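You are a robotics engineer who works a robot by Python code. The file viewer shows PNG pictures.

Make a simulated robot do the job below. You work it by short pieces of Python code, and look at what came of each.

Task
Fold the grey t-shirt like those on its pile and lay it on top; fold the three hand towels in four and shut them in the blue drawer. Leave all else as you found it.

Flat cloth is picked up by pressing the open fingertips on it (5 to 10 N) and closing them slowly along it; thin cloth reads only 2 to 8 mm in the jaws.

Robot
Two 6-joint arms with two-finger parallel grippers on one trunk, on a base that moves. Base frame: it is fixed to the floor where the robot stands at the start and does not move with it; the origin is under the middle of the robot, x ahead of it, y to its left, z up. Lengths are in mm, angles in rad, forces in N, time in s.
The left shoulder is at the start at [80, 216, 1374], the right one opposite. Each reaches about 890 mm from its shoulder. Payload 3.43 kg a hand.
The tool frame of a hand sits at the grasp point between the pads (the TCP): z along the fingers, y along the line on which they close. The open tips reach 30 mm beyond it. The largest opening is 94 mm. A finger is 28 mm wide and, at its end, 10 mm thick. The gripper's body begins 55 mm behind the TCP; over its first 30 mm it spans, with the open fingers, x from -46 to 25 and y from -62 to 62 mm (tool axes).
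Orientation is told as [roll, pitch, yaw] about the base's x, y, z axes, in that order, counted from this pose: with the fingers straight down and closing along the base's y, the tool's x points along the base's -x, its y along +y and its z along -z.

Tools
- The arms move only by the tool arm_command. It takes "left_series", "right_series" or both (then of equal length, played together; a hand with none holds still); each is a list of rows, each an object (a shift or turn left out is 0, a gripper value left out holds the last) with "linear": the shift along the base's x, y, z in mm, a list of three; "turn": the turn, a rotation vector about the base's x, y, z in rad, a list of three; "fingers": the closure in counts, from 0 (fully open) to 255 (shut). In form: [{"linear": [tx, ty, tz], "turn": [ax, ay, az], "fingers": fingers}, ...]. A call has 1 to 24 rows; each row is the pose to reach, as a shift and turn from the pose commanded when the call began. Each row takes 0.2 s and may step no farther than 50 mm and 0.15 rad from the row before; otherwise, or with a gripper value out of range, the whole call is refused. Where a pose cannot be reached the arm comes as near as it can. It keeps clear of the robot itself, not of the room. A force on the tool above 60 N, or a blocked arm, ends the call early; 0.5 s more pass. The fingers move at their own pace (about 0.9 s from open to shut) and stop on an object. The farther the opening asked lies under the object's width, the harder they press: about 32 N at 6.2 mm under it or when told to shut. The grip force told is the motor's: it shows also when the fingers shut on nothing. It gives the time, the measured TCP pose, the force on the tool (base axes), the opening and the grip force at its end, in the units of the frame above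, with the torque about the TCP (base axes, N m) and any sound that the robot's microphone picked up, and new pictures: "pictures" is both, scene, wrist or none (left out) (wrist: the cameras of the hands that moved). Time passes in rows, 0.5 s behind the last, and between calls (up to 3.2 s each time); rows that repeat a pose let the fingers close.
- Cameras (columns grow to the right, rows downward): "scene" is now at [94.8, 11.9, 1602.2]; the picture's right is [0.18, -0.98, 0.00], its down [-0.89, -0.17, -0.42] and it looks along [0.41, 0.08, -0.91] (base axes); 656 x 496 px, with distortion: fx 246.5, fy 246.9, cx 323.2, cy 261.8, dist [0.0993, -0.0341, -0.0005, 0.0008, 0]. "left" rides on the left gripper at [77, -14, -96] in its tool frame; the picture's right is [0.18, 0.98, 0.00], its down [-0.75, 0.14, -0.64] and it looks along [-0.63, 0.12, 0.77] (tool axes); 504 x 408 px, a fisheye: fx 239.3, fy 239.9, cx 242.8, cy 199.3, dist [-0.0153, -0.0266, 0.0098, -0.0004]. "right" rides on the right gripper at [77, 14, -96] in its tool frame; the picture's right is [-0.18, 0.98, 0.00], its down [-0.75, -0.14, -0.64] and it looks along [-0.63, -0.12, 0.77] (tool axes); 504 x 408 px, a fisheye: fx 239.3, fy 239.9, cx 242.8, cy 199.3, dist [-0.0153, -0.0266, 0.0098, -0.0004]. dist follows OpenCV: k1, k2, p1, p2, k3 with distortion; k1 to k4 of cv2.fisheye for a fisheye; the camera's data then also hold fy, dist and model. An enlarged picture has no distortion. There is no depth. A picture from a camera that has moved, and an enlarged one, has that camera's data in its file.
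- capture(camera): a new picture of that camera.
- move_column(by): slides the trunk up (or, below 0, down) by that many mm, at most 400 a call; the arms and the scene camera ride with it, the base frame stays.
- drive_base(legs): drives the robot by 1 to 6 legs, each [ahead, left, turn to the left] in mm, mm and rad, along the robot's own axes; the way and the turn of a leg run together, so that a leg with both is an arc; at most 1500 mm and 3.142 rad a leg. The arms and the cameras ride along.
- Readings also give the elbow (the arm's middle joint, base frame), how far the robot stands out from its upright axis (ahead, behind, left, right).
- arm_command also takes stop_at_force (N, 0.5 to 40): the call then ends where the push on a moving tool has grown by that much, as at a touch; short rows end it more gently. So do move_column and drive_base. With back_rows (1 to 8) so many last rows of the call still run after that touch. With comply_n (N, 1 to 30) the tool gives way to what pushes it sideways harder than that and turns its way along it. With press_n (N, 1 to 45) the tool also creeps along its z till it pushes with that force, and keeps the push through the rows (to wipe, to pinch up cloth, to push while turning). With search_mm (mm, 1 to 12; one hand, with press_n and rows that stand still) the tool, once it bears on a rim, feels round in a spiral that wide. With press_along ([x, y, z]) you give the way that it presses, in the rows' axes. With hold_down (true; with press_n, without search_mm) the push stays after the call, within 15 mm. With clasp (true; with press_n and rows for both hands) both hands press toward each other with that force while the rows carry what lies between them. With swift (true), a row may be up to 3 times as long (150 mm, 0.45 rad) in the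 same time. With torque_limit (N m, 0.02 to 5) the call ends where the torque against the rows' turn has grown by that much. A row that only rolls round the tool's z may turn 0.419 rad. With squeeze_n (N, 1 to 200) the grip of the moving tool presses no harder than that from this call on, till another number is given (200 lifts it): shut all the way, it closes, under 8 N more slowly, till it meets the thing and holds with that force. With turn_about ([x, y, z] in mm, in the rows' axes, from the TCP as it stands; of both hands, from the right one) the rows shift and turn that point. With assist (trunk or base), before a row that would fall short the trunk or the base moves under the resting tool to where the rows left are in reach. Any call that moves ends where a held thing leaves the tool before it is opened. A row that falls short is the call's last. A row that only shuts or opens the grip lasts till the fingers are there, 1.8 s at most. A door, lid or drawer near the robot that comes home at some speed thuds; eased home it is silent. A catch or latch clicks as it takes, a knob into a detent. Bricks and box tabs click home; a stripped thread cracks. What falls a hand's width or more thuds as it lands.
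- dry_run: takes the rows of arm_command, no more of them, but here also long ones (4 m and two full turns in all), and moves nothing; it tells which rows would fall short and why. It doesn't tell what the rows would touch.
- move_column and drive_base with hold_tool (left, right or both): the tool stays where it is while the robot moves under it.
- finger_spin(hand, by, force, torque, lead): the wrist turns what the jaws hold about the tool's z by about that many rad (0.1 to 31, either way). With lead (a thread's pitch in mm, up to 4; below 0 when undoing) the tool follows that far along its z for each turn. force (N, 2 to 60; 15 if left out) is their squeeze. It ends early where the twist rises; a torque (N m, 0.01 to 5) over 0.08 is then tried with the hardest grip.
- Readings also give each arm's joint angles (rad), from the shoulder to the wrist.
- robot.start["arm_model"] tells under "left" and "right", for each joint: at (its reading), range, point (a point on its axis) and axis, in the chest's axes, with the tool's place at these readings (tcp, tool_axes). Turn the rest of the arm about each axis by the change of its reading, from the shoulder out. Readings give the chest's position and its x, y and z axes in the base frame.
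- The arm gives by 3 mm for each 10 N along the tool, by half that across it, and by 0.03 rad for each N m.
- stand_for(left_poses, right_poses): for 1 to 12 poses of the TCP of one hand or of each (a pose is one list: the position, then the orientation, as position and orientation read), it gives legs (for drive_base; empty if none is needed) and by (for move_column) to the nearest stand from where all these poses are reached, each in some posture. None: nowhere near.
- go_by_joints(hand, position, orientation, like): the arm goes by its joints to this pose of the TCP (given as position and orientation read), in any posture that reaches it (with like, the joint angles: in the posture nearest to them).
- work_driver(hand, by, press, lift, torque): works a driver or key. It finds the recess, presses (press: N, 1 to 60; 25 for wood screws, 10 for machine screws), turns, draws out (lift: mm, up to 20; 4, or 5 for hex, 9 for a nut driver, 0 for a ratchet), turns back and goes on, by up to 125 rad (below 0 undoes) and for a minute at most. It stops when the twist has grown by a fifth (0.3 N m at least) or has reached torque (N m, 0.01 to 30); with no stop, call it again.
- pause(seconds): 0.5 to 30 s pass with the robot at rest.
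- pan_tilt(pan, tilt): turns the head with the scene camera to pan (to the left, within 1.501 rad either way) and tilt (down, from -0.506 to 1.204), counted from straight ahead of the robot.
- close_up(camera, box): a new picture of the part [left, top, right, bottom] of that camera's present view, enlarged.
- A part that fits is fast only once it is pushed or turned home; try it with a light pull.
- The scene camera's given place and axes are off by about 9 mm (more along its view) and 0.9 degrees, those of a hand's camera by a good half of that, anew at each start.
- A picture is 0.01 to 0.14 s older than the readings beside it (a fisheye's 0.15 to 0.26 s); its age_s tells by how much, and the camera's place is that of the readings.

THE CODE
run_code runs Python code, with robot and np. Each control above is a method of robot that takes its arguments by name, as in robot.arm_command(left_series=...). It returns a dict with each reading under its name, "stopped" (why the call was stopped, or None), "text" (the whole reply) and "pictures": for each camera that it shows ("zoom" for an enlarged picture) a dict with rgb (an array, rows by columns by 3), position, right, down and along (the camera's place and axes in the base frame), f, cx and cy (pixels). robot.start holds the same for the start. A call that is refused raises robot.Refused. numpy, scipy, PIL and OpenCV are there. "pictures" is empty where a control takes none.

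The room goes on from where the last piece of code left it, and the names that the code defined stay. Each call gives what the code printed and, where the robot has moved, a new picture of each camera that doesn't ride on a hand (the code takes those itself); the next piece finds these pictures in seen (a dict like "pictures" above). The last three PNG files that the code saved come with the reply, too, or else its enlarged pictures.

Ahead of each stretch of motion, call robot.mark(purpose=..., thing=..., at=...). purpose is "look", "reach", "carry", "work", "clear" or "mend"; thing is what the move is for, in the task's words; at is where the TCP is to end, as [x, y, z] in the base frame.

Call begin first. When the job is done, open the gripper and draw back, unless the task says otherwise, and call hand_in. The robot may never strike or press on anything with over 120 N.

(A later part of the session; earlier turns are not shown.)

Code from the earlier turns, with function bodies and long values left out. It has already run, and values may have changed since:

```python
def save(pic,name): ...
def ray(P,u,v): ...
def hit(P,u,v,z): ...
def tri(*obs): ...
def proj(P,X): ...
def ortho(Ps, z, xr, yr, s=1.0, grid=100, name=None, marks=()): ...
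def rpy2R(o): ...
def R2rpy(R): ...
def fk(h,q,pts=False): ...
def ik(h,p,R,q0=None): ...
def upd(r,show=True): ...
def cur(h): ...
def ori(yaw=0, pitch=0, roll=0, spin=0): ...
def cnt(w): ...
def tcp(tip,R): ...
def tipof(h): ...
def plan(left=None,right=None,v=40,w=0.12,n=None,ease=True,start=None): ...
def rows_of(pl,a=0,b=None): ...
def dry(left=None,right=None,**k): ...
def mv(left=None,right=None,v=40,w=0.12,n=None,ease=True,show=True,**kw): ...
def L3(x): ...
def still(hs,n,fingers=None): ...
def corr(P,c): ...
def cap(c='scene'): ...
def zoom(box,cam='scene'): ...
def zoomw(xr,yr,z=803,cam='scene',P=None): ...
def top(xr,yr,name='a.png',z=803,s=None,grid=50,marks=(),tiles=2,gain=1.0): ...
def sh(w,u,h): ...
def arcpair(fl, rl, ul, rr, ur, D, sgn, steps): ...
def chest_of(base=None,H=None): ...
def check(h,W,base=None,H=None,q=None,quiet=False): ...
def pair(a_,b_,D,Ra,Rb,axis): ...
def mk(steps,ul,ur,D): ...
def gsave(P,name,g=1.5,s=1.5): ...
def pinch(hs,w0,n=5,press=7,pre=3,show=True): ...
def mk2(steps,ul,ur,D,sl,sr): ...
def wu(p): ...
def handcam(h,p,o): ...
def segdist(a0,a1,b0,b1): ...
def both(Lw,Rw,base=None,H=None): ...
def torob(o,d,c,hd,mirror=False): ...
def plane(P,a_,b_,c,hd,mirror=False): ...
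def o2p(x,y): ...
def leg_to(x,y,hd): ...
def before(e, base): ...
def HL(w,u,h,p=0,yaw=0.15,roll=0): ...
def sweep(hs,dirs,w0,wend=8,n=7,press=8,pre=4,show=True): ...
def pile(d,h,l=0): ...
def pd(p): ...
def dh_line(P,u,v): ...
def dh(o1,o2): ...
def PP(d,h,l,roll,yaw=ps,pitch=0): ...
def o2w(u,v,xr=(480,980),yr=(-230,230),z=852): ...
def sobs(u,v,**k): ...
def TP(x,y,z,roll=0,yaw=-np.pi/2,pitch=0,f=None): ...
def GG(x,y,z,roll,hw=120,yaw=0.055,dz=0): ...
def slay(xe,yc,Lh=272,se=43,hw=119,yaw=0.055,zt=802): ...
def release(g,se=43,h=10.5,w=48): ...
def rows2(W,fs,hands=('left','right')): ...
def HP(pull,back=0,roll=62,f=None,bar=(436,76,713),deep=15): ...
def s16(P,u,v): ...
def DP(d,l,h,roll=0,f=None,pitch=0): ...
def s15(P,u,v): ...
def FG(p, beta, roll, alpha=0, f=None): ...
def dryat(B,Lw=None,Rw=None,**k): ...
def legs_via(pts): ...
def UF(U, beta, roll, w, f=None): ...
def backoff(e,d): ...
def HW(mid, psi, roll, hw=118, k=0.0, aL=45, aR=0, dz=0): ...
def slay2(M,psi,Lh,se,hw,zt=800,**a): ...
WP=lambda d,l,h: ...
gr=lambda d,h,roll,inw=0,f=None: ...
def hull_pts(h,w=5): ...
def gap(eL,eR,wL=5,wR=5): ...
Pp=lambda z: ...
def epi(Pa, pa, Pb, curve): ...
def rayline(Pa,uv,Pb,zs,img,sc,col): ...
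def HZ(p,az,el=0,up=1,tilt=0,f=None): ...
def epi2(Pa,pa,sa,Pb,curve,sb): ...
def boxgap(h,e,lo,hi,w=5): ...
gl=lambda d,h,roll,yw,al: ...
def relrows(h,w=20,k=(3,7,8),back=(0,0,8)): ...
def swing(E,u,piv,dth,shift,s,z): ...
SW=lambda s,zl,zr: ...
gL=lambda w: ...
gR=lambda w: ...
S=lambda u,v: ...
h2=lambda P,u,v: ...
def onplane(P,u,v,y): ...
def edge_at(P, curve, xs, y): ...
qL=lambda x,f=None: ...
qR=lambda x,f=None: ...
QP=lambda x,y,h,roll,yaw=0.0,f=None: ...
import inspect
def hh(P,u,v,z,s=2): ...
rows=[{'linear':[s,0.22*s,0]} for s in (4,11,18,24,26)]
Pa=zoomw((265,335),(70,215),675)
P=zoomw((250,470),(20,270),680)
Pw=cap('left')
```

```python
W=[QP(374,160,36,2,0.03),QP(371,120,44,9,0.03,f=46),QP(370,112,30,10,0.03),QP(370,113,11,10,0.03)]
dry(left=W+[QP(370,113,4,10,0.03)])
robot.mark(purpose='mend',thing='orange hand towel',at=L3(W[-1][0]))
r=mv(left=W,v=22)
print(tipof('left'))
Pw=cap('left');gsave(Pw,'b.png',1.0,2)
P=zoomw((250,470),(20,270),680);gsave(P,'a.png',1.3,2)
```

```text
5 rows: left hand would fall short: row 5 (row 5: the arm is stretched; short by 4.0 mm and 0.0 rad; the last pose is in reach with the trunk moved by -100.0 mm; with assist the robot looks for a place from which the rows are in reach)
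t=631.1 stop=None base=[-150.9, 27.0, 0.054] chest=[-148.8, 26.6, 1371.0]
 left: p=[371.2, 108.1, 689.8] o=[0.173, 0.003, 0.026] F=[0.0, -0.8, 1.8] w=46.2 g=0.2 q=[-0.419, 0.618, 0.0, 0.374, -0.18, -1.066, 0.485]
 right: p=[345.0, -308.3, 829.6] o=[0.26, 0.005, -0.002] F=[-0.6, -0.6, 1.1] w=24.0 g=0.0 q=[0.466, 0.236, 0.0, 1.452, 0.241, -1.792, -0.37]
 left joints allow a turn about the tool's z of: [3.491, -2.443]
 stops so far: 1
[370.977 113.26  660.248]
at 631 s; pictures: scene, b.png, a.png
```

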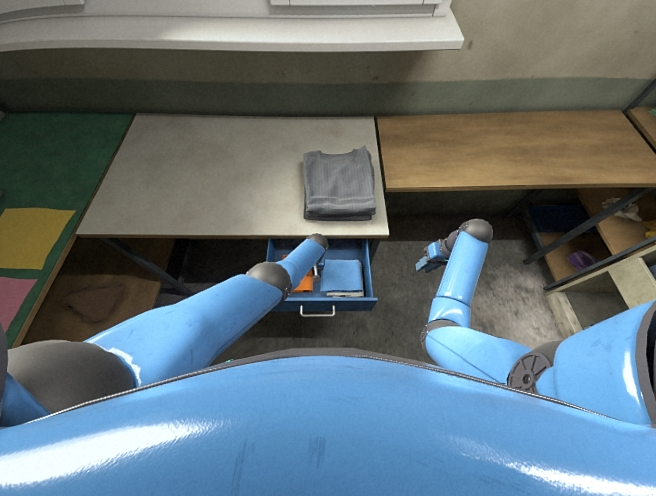

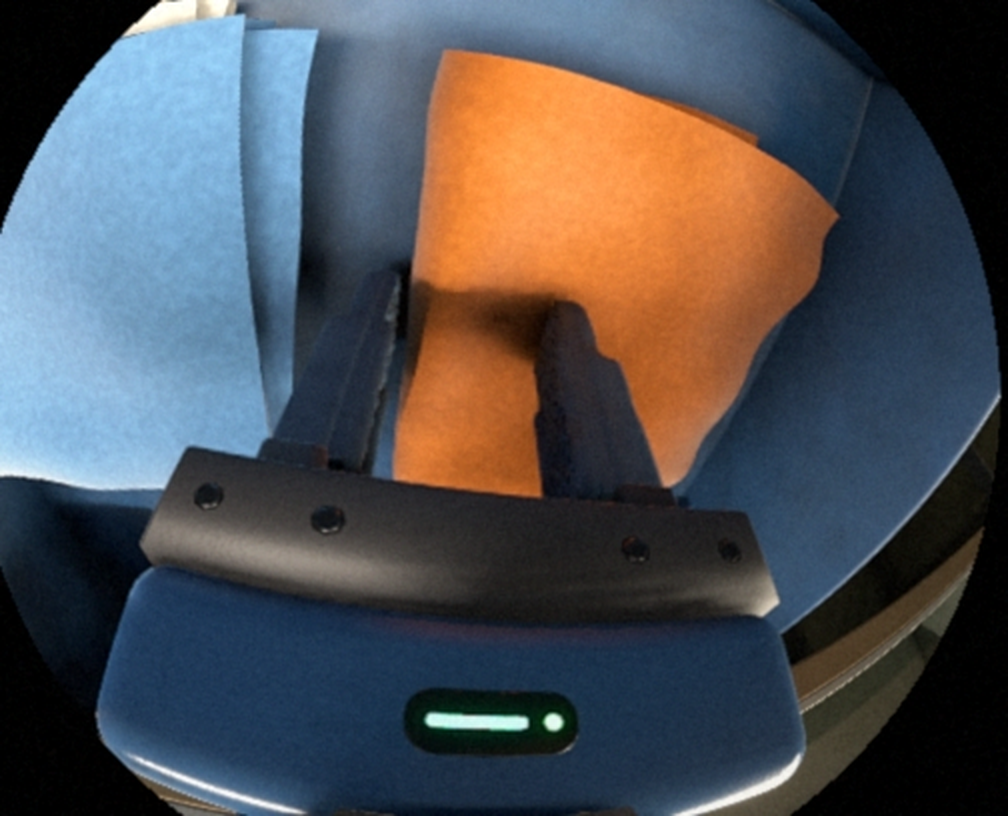

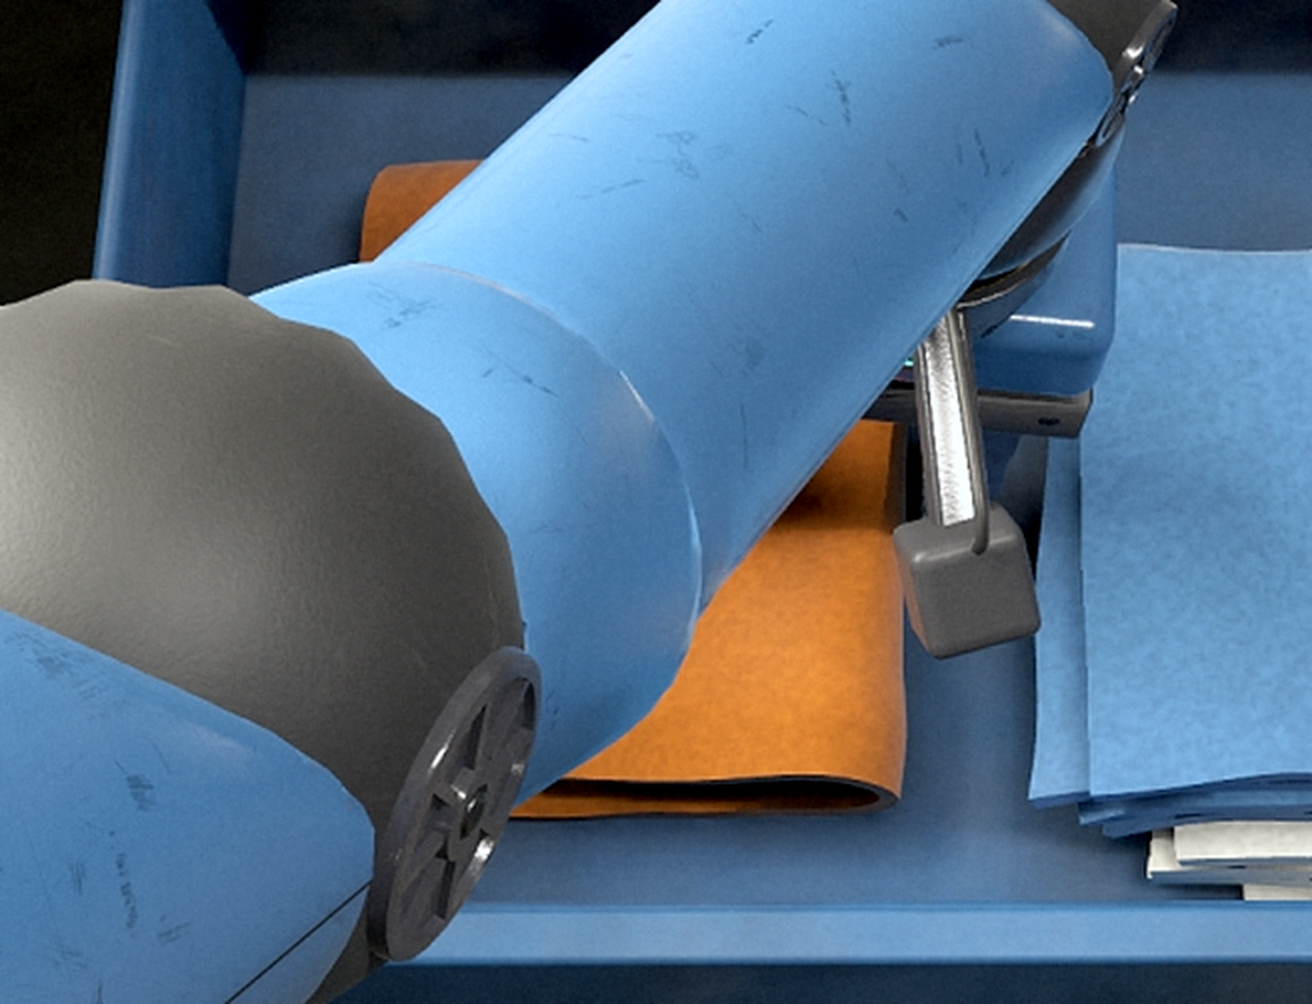

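```python
check('left',[QP(370,113,4,10,0.03),QP(360,180,180,0,0.03),QP(350,300,175,0,0.03),QP(350,300,175,20,0.03)],H=1346)
r=upd(robot.move_column(by=-25,hold_tool='left'))
r=pinch(['left'],46,n=6,press=6,pre=3)
print(tipof('left'))
Pw=cap('left');gsave(Pw,'b.png',1.0,2)
P=zoomw((250,470),(20,270),680);gsave(P,'a.png',1.3,2)
```

```text
left [370.2, 107.8, 683.5] err 0.0 [-0.42  0.51  0.    0.64 -0.17 -1.23  0.46] elbow [ 114.  171. 1048.] wrist [371.  72. 885.]
left [360.0, 180.0, 860.0] err 0.0 [-0.2   0.27  0.    1.6   0.   -1.87  0.18] elbow [  49.  227. 1007.] wrist [ 360.  180. 1065.]
left [350.0, 300.0, 855.0] err 0.0 [ 0.07  0.23  0.    1.64  0.   -1.87 -0.09] elbow [  38.  261. 1002.] wrist [ 350.  300. 1060.]
left [350.3, 289.7, 853.2] err 0.0 [-0.12  0.23  0.    1.6  -0.36 -1.84 -0.  ] elbow [  36.  239. 1001.] wrist [ 352.  220. 1046.]
t=632.2 stop=None base=[-150.9, 27.0, 0.054] chest=[-148.8, 26.7, 1346.1]
 left: p=[370.8, 108.6, 689.5] o=[0.171, 0.003, 0.026] F=[1.0, 0.1, 0.9] w=45.9 g=0.1 q=[-0.417, 0.492, 0.0, 0.698, -0.164, -1.262, 0.447]
 right: p=[345.3, -308.4, 804.9] o=[0.26, 0.005, -0.002] F=[-0.4, -0.1, 0.8] w=24.0 g=0.0 q=[0.466, 0.237, 0.0, 1.452, 0.241, -1.792, -0.37]
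 stops so far: 1
t=633.1 stop=None base=[-150.9, 27.0, 0.054] chest=[-149.1, 26.7, 1346.2]
 left: p=[371.5, 109.0, 686.3] o=[0.173, 0.002, 0.026] F=[0.3, 0.4, 3.8] w=46.2 g=0.0 q=[-0.417, 0.506, 0.0, 0.661, -0.168, -1.239, 0.45]
 right: p=[345.1, -308.4, 804.8] o=[0.26, 0.005, -0.002] F=[-0.4, -0.2, 0.8] w=24.0 g=0.1 q=[0.466, 0.237, 0.0, 1.45, 0.241, -1.792, -0.37]
 left_mean force: [0.76, 0.17, 1.87]
 right_mean force: [-0.42, -0.16, 0.84]
 left joints allow a turn about the tool's z of: [3.316, -2.443]
 stops so far: 1
t=636.1 stop=None base=[-150.9, 27.0, 0.054] chest=[-149.4, 26.6, 1346.2]
 left: p=[371.2, 108.0, 687.8] o=[0.176, 0.0, 0.026] F=[0.7, 0.4, 6.8] w=9.9 g=31.2 q=[-0.421, 0.501, 0.0, 0.675, -0.171, -1.248, 0.454]
 right: p=[344.7, -308.4, 804.8] o=[0.26, 0.005, -0.002] F=[-0.7, -0.4, 0.9] w=24.0 g=0.0 q=[0.466, 0.236, 0.0, 1.452, 0.241, -1.792, -0.37]
 left_mean force: [0.14, 0.2, 6.58]
 right_mean force: [-0.41, -0.17, 0.82]
 left joints allow a turn about the tool's z of: [3.316, -2.443]
 stops so far: 1
[371.063 113.251 658.263]
at 636 s; pictures: scene, b.png, a.png
```

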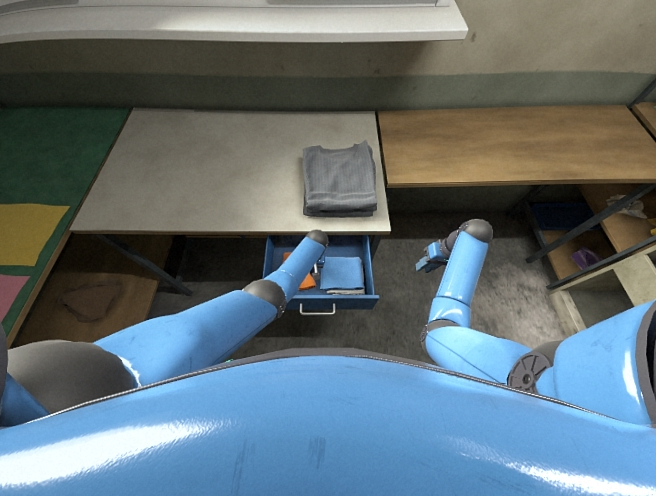

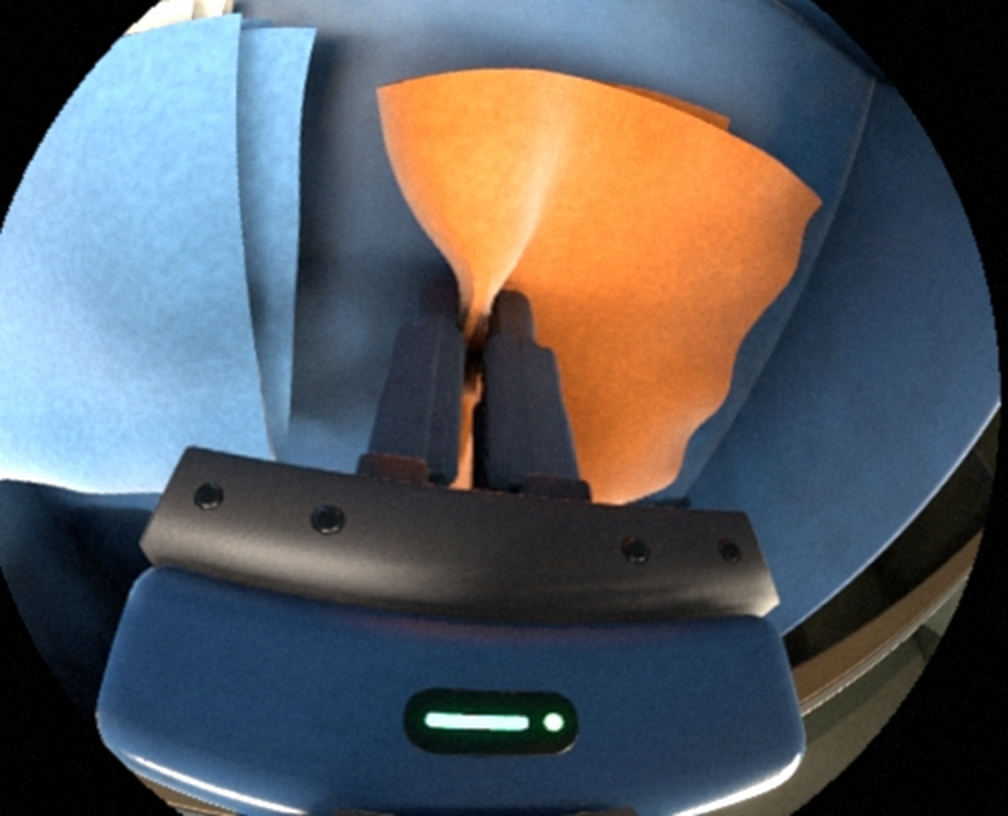

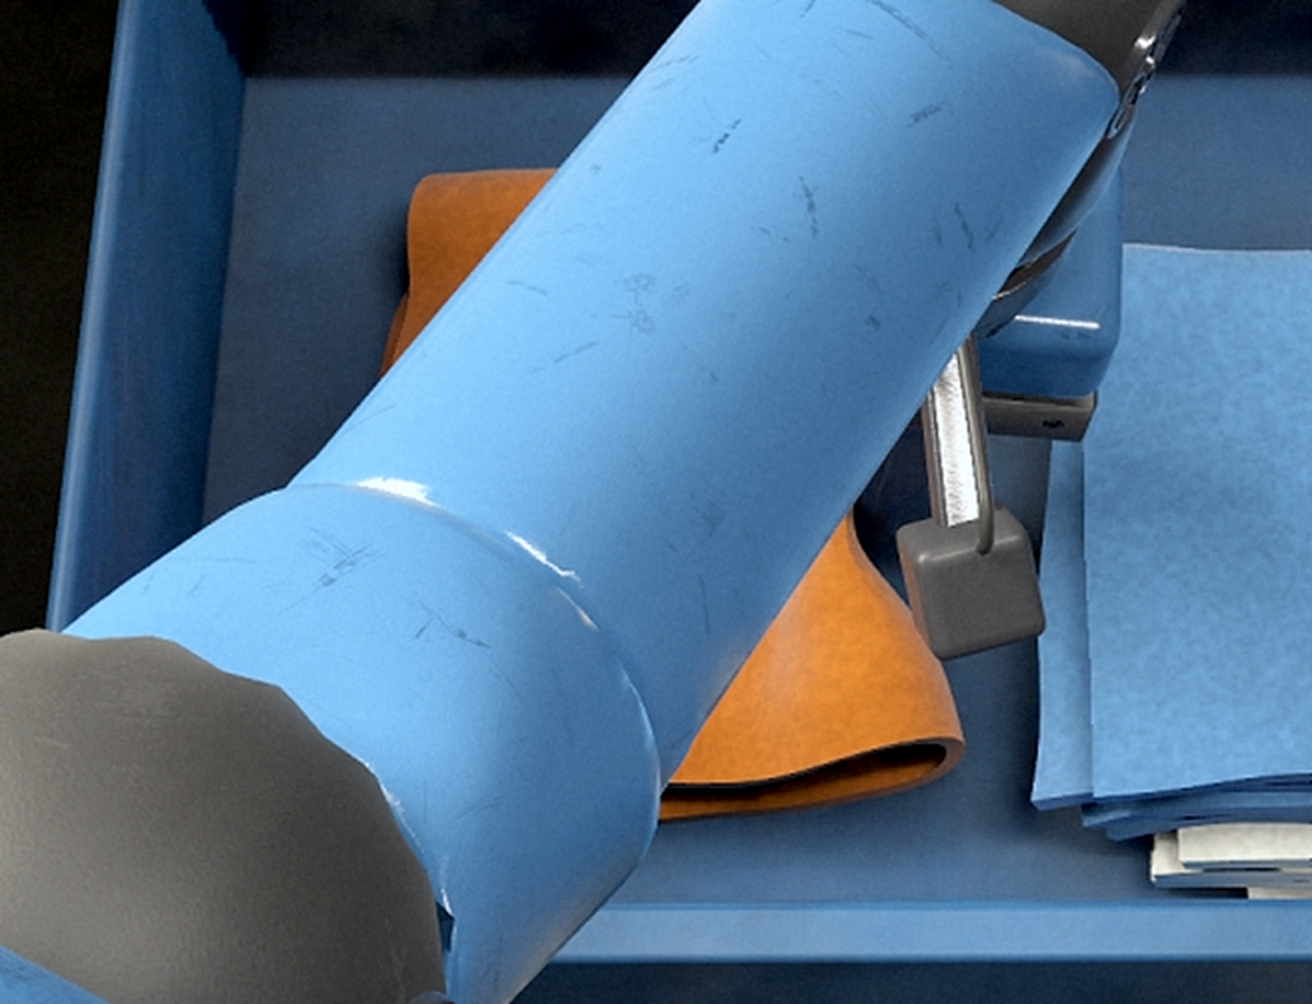

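```python
W=[QP(368,120,40,8,0.03),QP(360,150,120,3,0.03),QP(352,170,215,0,0.03)]
dry(left=W)
robot.mark(purpose='mend',thing='orange hand towel',at=L3(W[-1][0]))
r=mv(left=W,v=24)
print(tipof('left'))
Pw=cap('left');gsave(Pw,'b.png',1.0,2)
P=zoomw((270,450),(70,270),780);gsave(P,'a.png',1.3,2)
Pr=cap('right');gsave(Pr,'c.png',1.0,2)
```

```text
7 rows: every row is in reach
t=638.7 stop=None base=[-150.9, 27.0, 0.054] chest=[-148.9, 26.8, 1346.2]
 left: p=[351.5, 171.0, 893.1] o=[0.002, 0.002, 0.028] F=[-0.6, -0.2, -0.6] w=9.0 g=27.4 q=[-0.227, 0.271, 0.0, 1.707, -0.002, -1.977, 0.201]
 right: p=[344.9, -308.3, 804.7] o=[0.26, 0.005, -0.002] F=[-0.6, -0.7, 0.7] w=24.0 g=0.0 q=[0.466, 0.236, 0.0, 1.452, 0.241, -1.792, -0.37]
 left joints allow a turn about the tool's z of: [3.142, -2.793]
 stops so far: 1
[351.438 171.058 863.1  ]
at 641 s; pictures: scene, b.png, a.png, c.png
```

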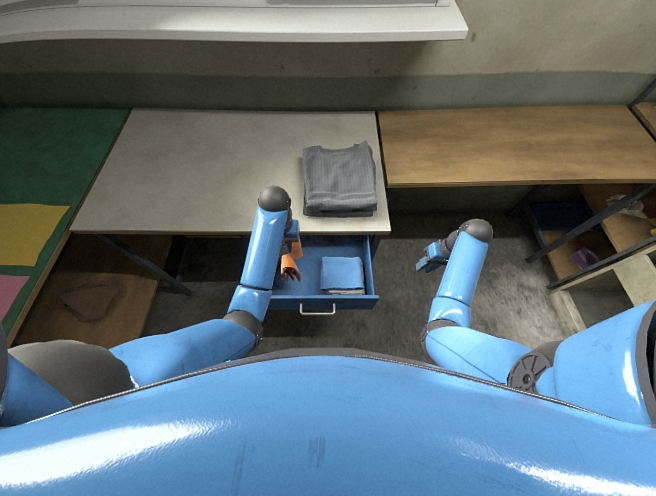

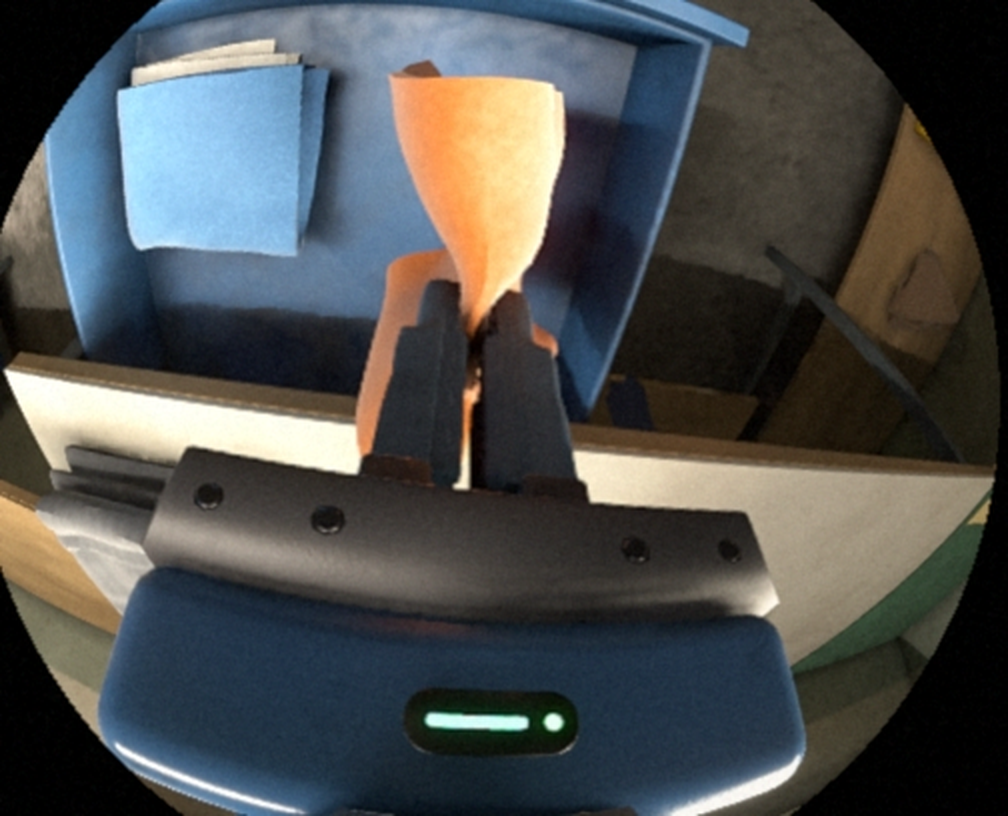

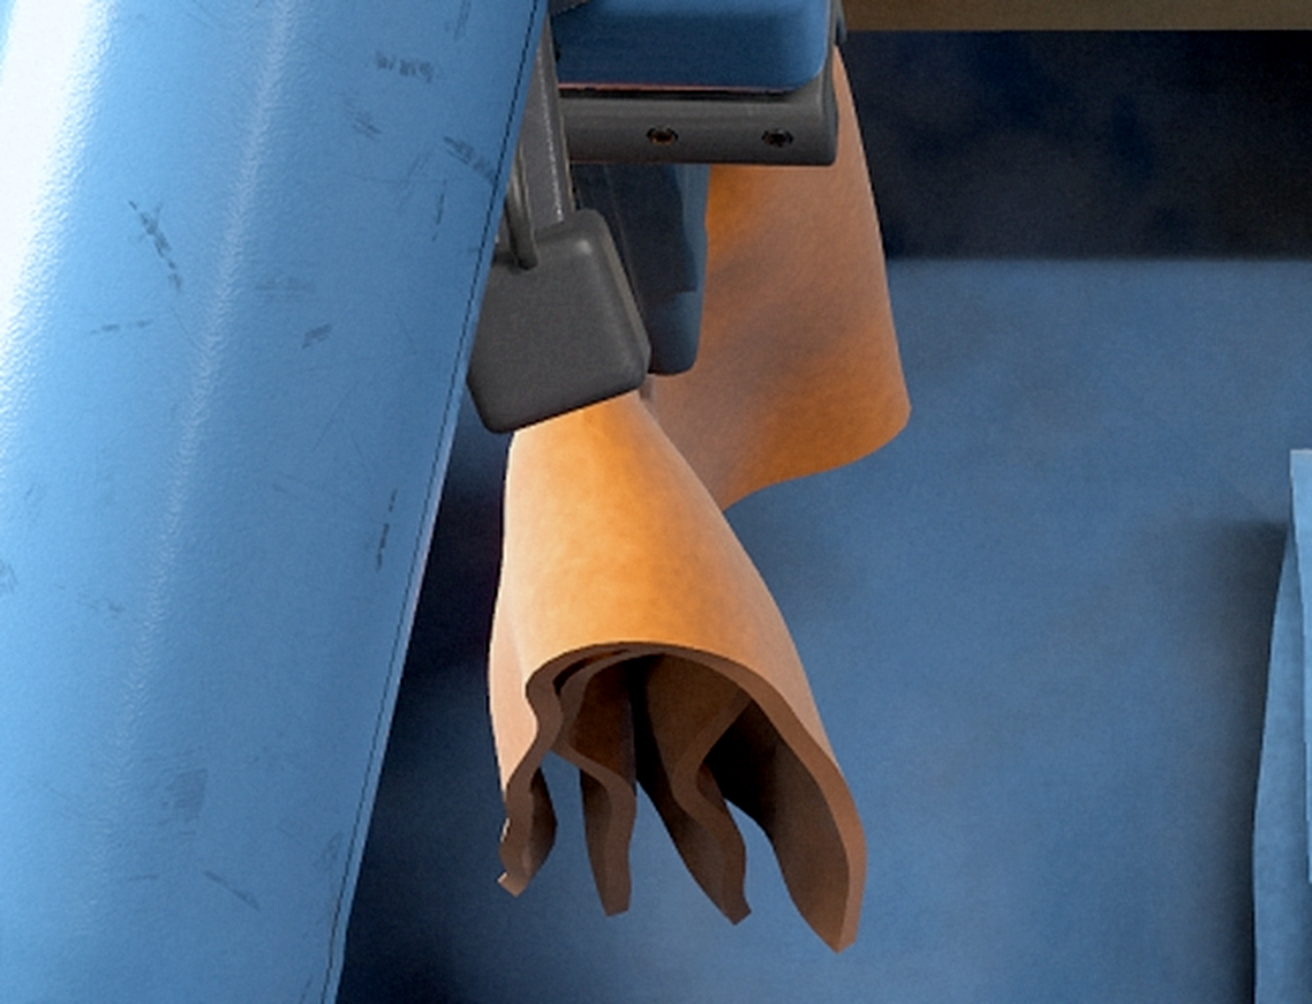

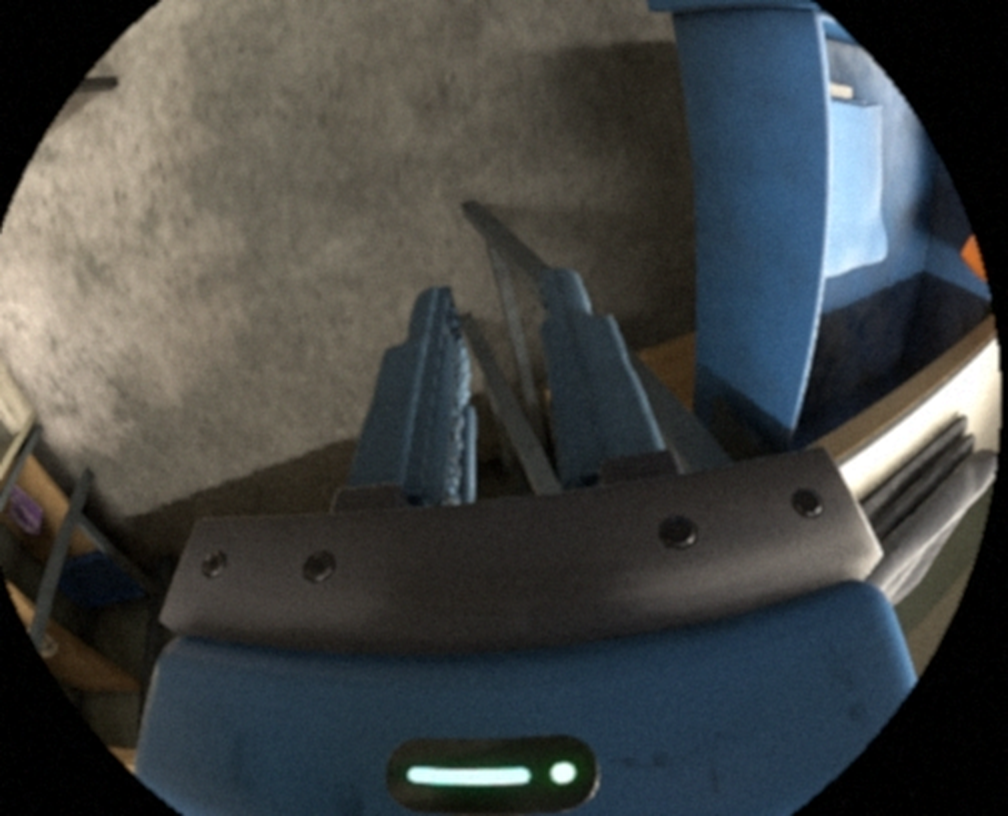

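```python
Pz=zoom([175,10,305,140],'left');gsave(Pz,'b.png',0.9,2)
P=zoomw((270,450),(70,270),780);gsave(P,'a.png',1.5,2)
Pq=zoom([424,70,504,190],'right');gsave(Pq,'c.png',1.3,2)
```

```text
at 641 s; pictures: b.png, a.png, c.png
```

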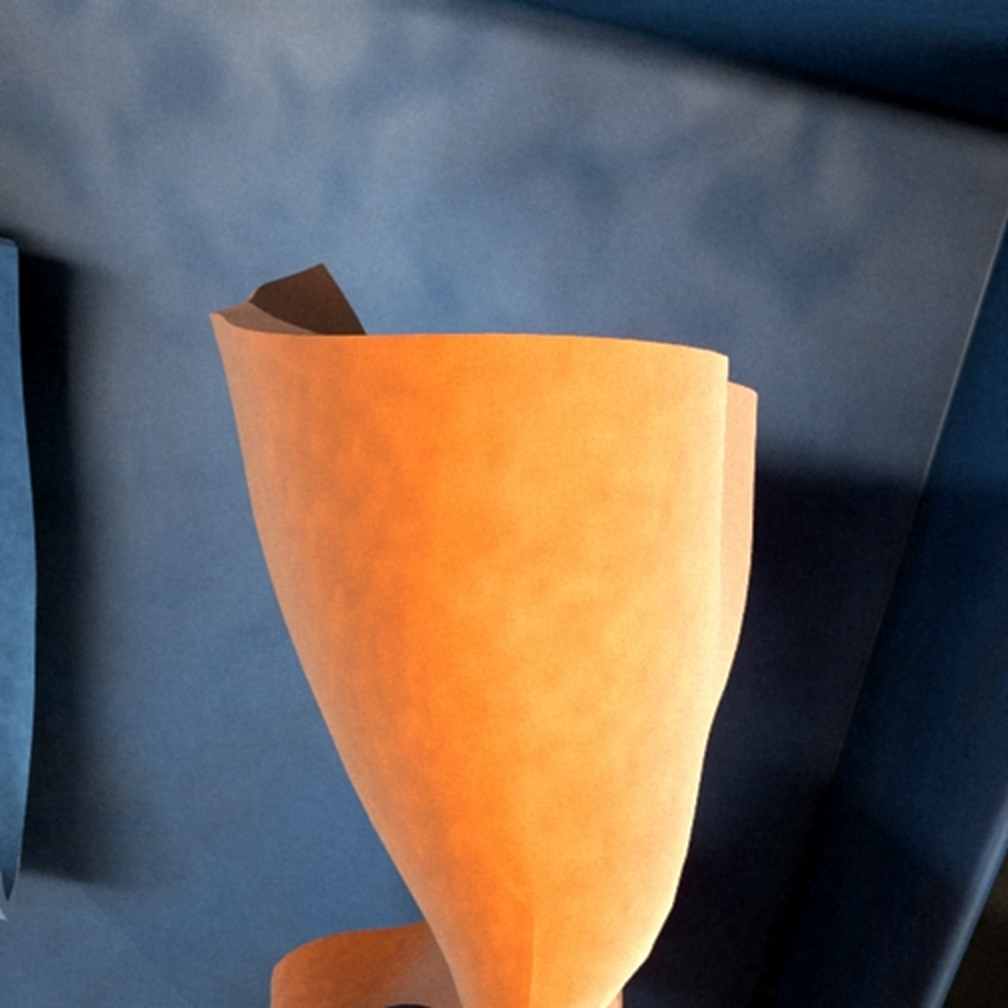

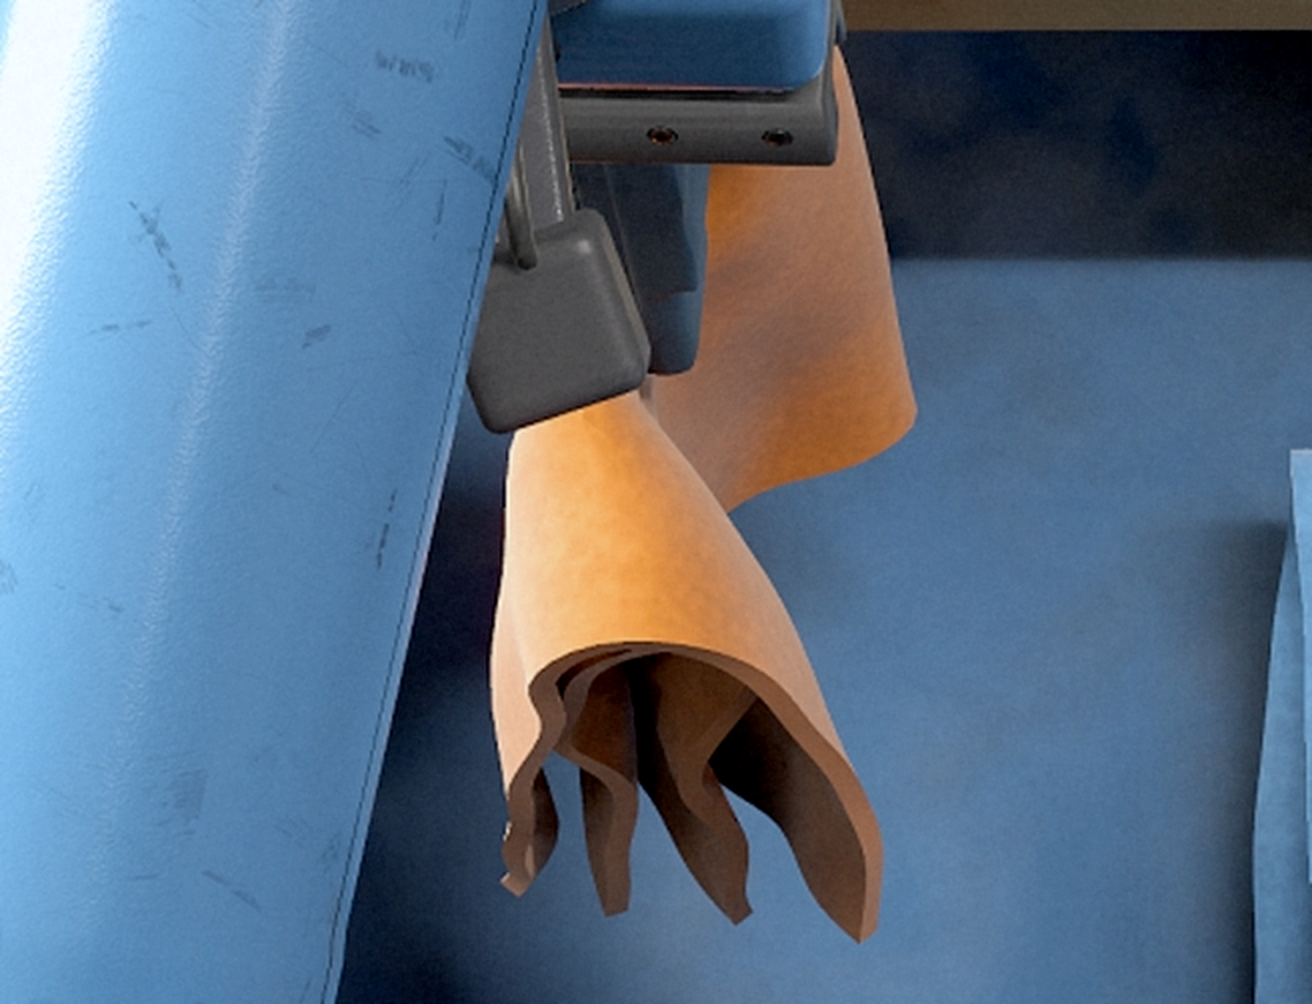

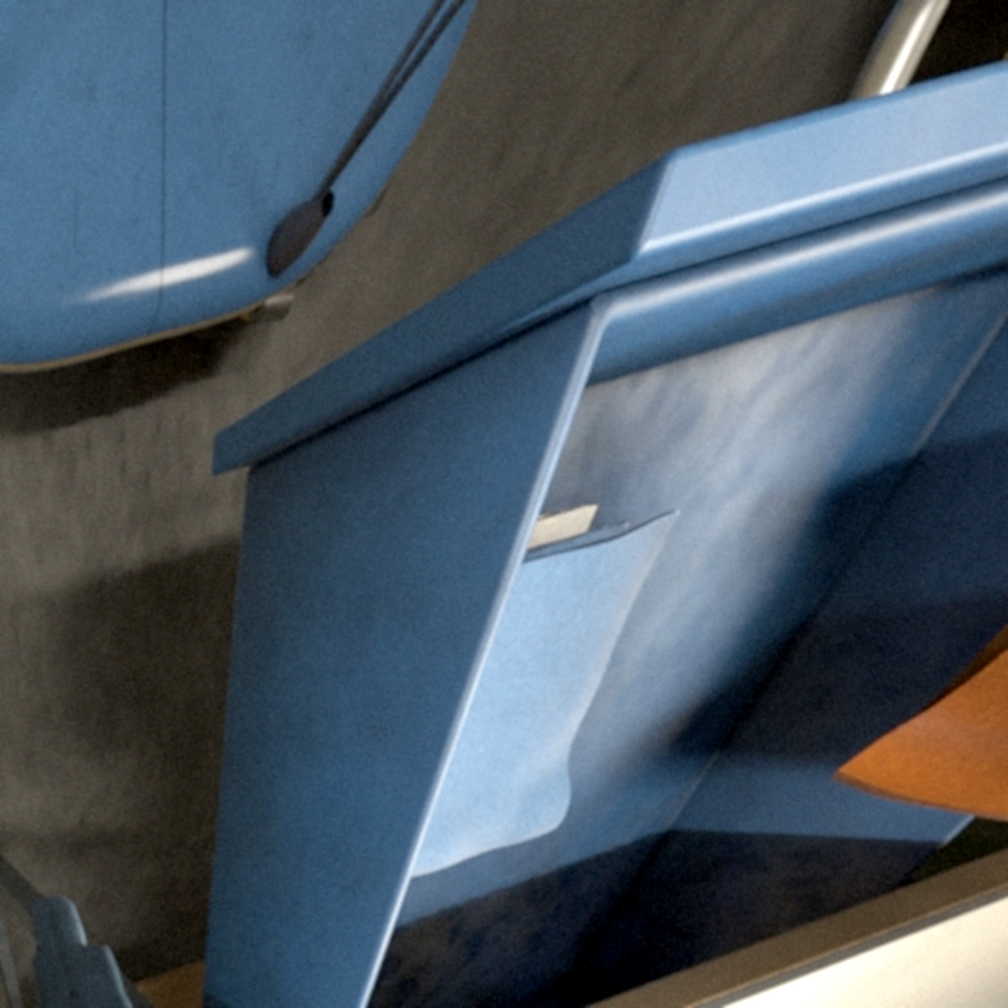

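```python
print('L1 near corner',tri(h2(P,863,941),h2(Pz,322,264)))
print('L1 far corner',tri(h2(P,914,415),h2(Pq,835,775)))
print('near spine apex',tri(h2(P,640,641),h2(Pz,500,334)))
for z in (700,720,740,760,780): print(z,[tuple(hh(P,u,v,z)[:2]) for u,v in [(518,893),(615,914),(742,920),(863,941)]])
Pw=cap('left');
print(Pw['position'],P['position'])
```

```text
L1 near corner (array([275.3, 129. , 762.2]), [0.0, 0.0])
L1 far corner (array([397.3, 131. , 745.6]), [1.7, 1.7])
near spine apex (array([275.3, 155.8, 886.1]), [0.7, 0.7])
700 [(np.float64(307.0), np.float64(206.0)), (np.float64(304.0), np.float64(186.0)), (np.float64(304.0), np.float64(161.0)), (np.float64(301.0), np.float64(136.0))]
720 [(np.float64(299.0), np.float64(202.0)), (np.float64(296.0), np.float64(183.0)), (np.float64(296.0), np.float64(158.0)), (np.float64(292.0), np.float64(134.0))]
740 [(np.float64(291.0), np.float64(198.0)), (np.float64(288.0), np.float64(179.0)), (np.float64(287.0), np.float64(155.0)), (np.float64(284.0), np.float64(132.0))]
760 [(np.float64(283.0), np.float64(194.0)), (np.float64(279.0), np.float64(176.0)), (np.float64(279.0), np.float64(152.0)), (np.float64(276.0), np.float64(129.0))]
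780 [(np.float64(274.0), np.float64(190.0)), (np.float64(271.0), np.float64(172.0)), (np.float64(271.0), np.float64(149.0)), (np.float64(268.0), np.float64(127.0))]
[272.729 157.121 995.341] [ -56.133   31.796 1580.189]
at 641 s; pictures: none, as the robot has not moved
```

```python
def OP(x,y,z,roll,spin,f=None,pitch=0,yaw=0.05):
    R=ori(yaw,pitch,roll,spin);return (tcp([x,y,z],R),R)+(() if f is None else (cnt(f),))
A=[OP(346,190,908,0,-0.6),OP(342,235,908,5,-1.5),OP(340,285,905,10,-2.4),OP(338,325,885,15,-2.85),OP(338,325,850,18,-2.88)]
B=[OP(338,270,822,26,-3.0),OP(338,220,785,33,-3.08),OP(338,178,738,35,-3.12),OP(338,143,698,35,-3.14),OP(338,116,672,35,-3.14)]
for H in (1391,1380):
    print(H);check('left',A+B,H=H)
```

```text
1391
left [346.0, 190.0, 938.0] err 0.0 [-0.19  0.25  0.    1.74  0.   -1.98 -0.42] elbow [  43.  230. 1049.] wrist [ 346.  190. 1143.]
left [342.1, 232.4, 937.9] err 0.0 [-0.13  0.23  0.    1.76 -0.1  -2.   -1.41] elbow [  39.  237. 1047.] wrist [ 343.  215. 1142.]
left [340.3, 279.8, 934.5] err 0.0 [-0.06  0.22  0.    1.75 -0.19 -1.98 -2.42] elbow [  35.  246. 1046.] wrist [ 342.  244. 1136.]
left [338.4, 317.2, 914.0] err 0.0 [-0.01  0.2   0.    1.7  -0.28 -1.89 -2.93] elbow [  29.  251. 1044.] wrist [ 341.  264. 1112.]
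left [338.5, 315.7, 878.5] err 0.0 [-0.04  0.19  0.    1.6  -0.32 -1.79 -2.91] elbow [  23.  248. 1042.] wrist [ 342.  253. 1074.]
left [338.7, 256.9, 849.0] err 0.0 [-0.24  0.21  0.    1.44 -0.45 -1.75 -2.82] elbow [  29.  226. 1045.] wrist [ 343.  167. 1033.]
left [338.8, 203.7, 810.2] err 0.0 [-0.4   0.3   0.    1.16 -0.53 -1.68 -2.68] elbow [  52.  198. 1055.] wrist [344.  92. 982.]
left [338.9, 160.8, 762.6] err 0.0 [-0.5   0.44  0.    0.76 -0.53 -1.53 -2.51] elbow [  89.  165. 1080.] wrist [345.  43. 931.]
left [338.9, 125.8, 722.6] err 10.9 [-0.56  0.67  0.    0.22 -0.53 -1.25 -2.33] elbow [ 140.  124. 1129.] wrist [335.  16. 900.]
left [338.9, 98.8, 696.6] err 31.7 [-0.6   0.65  0.    0.22 -0.51 -1.18 -2.29] elbow [ 131.  117. 1125.] wrist [317.   4. 891.]
1380
left [346.0, 190.0, 938.0] err 2.0 [-0.19  0.25  0.    1.76  0.   -2.01 -0.42] elbow [  45.  230. 1039.] wrist [ 345.  190. 1142.]
left [342.1, 232.4, 937.9] err 4.5 [-0.13  0.23  0.    1.78 -0.1  -2.01 -1.42] elbow [  39.  237. 1036.] wrist [ 340.  215. 1139.]
left [340.3, 279.8, 934.5] err 0.3 [-0.06  0.23  0.    1.77 -0.19 -2.01 -2.43] elbow [  38.  246. 1036.] wrist [ 342.  244. 1136.]
left [338.4, 317.2, 914.0] err 0.0 [-0.01  0.21  0.    1.72 -0.28 -1.92 -2.94] elbow [  31.  251. 1034.] wrist [ 341.  264. 1112.]
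left [338.5, 315.7, 878.5] err 0.0 [-0.04  0.19  0.    1.63 -0.32 -1.82 -2.92] elbow [  25.  248. 1032.] wrist [ 342.  253. 1074.]
left [338.7, 256.9, 849.0] err 0.0 [-0.24  0.21  0.    1.48 -0.45 -1.78 -2.84] elbow [  29.  226. 1033.] wrist [ 343.  167. 1033.]
left [338.8, 203.7, 810.2] err 0.0 [-0.4   0.29  0.    1.21 -0.53 -1.72 -2.7 ] elbow [  49.  199. 1043.] wrist [344.  92. 982.]
left [338.9, 160.8, 762.6] err 0.0 [-0.5   0.42  0.    0.84 -0.53 -1.58 -2.54] elbow [  83.  168. 1064.] wrist [345.  43. 931.]
left [338.9, 125.8, 722.6] err 5.2 [-0.56  0.68  0.    0.22 -0.53 -1.28 -2.33] elbow [ 143.  122. 1122.] wrist [340.  12. 895.]
left [338.9, 98.8, 696.6] err 25.7 [-0.6   0.66  0.    0.22 -0.51 -1.21 -2.29] elbow [ 134.  115. 1117.] wrist [322.  -0. 886.]
(h, e, lo, hi, w=5)
at 641 s; pictures: none, as the robot has not moved
```

```python
A=[OP(350,185,900,0,-0.5,pitch=9),OP(346,230,915,4,-1.4,pitch=13),OP(342,285,912,9,-2.3,pitch=13),OP(338,328,885,15,-2.8,pitch=6),OP(336,328,850,18,-2.88)]
B=[OP(336,270,822,26,-3.0),OP(335,220,785,33,-3.08),OP(334,178,738,35,-3.12),OP(333,143,698,35,-3.14),OP(332,116,672,35,-3.14,pitch=2)]
check('left',A+B)
for e in A+B:
    print(boxgap('left',e,(468,-200,775),(900,900,801),10),boxgap('left',e,(205,258,640),(600,275,756),10),boxgap('left',e,(200,-150,640),(232,290,769),10),boxgap('left',e,(280,-112,650),(425,60,699),10))
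dry(left=A);dry(left=A+B)
```

```text
left [345.3, 184.8, 929.6] err 0.0 [-0.21  0.2   0.    1.92 -0.04 -1.96 -0.31] elbow [ 26. 229. 999.] wrist [ 313.  183. 1132.]
left [339.4, 227.6, 944.2] err 0.0 [-0.15  0.16  0.    2.01 -0.11 -1.95 -1.3 ] elbow [ 13. 238. 994.] wrist [ 294.  211. 1143.]
left [335.6, 280.0, 940.9] err 0.0 [-0.06  0.14  0.    2.02 -0.18 -1.93 -2.31] elbow [  7. 246. 993.] wrist [ 292.  246. 1138.]
left [335.4, 320.1, 913.8] err 0.0 [-0.    0.18  0.    1.88 -0.28 -1.94 -2.9 ] elbow [ 19. 251. 996.] wrist [ 317.  266. 1111.]
left [336.5, 318.7, 878.5] err 0.0 [-0.03  0.2   0.    1.72 -0.33 -1.91 -2.97] elbow [ 29. 249. 999.] wrist [ 340.  256. 1074.]
left [336.7, 256.9, 849.0] err 0.0 [-0.24  0.21  0.    1.58 -0.46 -1.87 -2.89] elbow [  29.  226. 1000.] wrist [ 341.  167. 1033.]
left [335.8, 203.7, 810.2] err 0.0 [-0.4   0.27  0.    1.35 -0.54 -1.82 -2.76] elbow [  42.  202. 1006.] wrist [341.  92. 982.]
left [334.9, 160.8, 762.6] err 0.0 [-0.5   0.36  0.    1.05 -0.53 -1.71 -2.61] elbow [  64.  177. 1020.] wrist [341.  43. 931.]
left [333.9, 125.8, 722.6] err 0.0 [-0.57  0.49  0.    0.7  -0.51 -1.55 -2.47] elbow [  95.  147. 1044.] wrist [340.   8. 891.]
left [332.0, 98.8, 696.6] err 2.8 [-0.62  0.69  0.    0.22 -0.52 -1.3  -2.27] elbow [ 138.  106. 1091.] wrist [329. -17. 867.]
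142 153 162 228
157 157 172 262
157 152 165 294
139 128 150 308
123 95 123 277
116 59 104 205
88 45 90 136
44 67 65 75
33 102 57 33
38 129 53 3
27 rows: every row is in reach
34 rows: left hand would fall short: row 24 (row 24: the arm is stretched; short by 6.0 mm and 0.0 rad; the last pose is in reach with the trunk moved by -100.0 mm; with assist the robot looks for a place from which the rows are in reach)
at 641 s; pictures: scene
```

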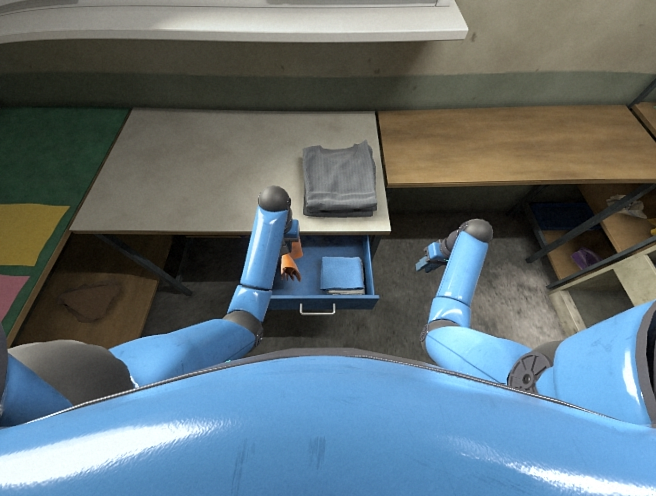

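```python
A=[OP(350,185,900,0,-0.5,pitch=9),OP(346,230,915,4,-1.4,pitch=13),OP(342,285,912,9,-2.3,pitch=13),OP(338,322,890,15,-2.78,pitch=6),OP(336,324,870,18,-2.86)]
robot.mark(purpose='mend',thing='orange hand towel',at=L3(OP(336,324,850,18,-2.86)[0]))
r=mv(left=A,v=30,w=0.14)
r=upd(robot.move_column(by=-20))
print(tipof('left'))
Pw=cap('left');gsave(Pw,'b.png',1.0,2)
P=zoomw((230,450),(220,420),780);gsave(P,'a.png',1.5,2)
```

```text
t=646.5 stop=None base=[-150.9, 27.0, 0.054] chest=[-148.8, 27.0, 1346.2]
 left: p=[336.5, 314.6, 898.6] o=[-0.305, 0.093, -2.82] F=[0.0, -0.7, 0.7] w=8.4 g=26.8 q=[-0.044, 0.215, 0.0, 1.768, -0.347, -1.97, -2.955]
 right: p=[345.0, -308.2, 804.7] o=[0.26, 0.005, -0.002] F=[-0.7, -0.9, 0.7] w=24.0 g=0.0 q=[0.466, 0.236, 0.0, 1.452, 0.241, -1.792, -0.37]
 left joints allow a turn about the tool's z of: [0.0, -5.934]
 stops so far: 1
t=647.8 stop=None base=[-150.9, 27.0, 0.054] chest=[-149.2, 27.0, 1326.2]
 left: p=[336.7, 314.5, 879.4] o=[-0.305, 0.086, -2.819] F=[0.8, -0.4, 1.4] w=8.4 g=26.9 q=[-0.044, 0.22, 0.0, 1.763, -0.346, -1.977, -2.953]
 right: p=[344.8, -308.2, 785.4] o=[0.26, 0.005, -0.002] F=[-0.7, -1.0, -0.3] w=24.0 g=0.1 q=[0.466, 0.236, 0.0, 1.454, 0.241, -1.794, -0.37]
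 stops so far: 1
[336.175 323.823 850.89 ]
at 649 s; pictures: scene, b.png, a.png
```

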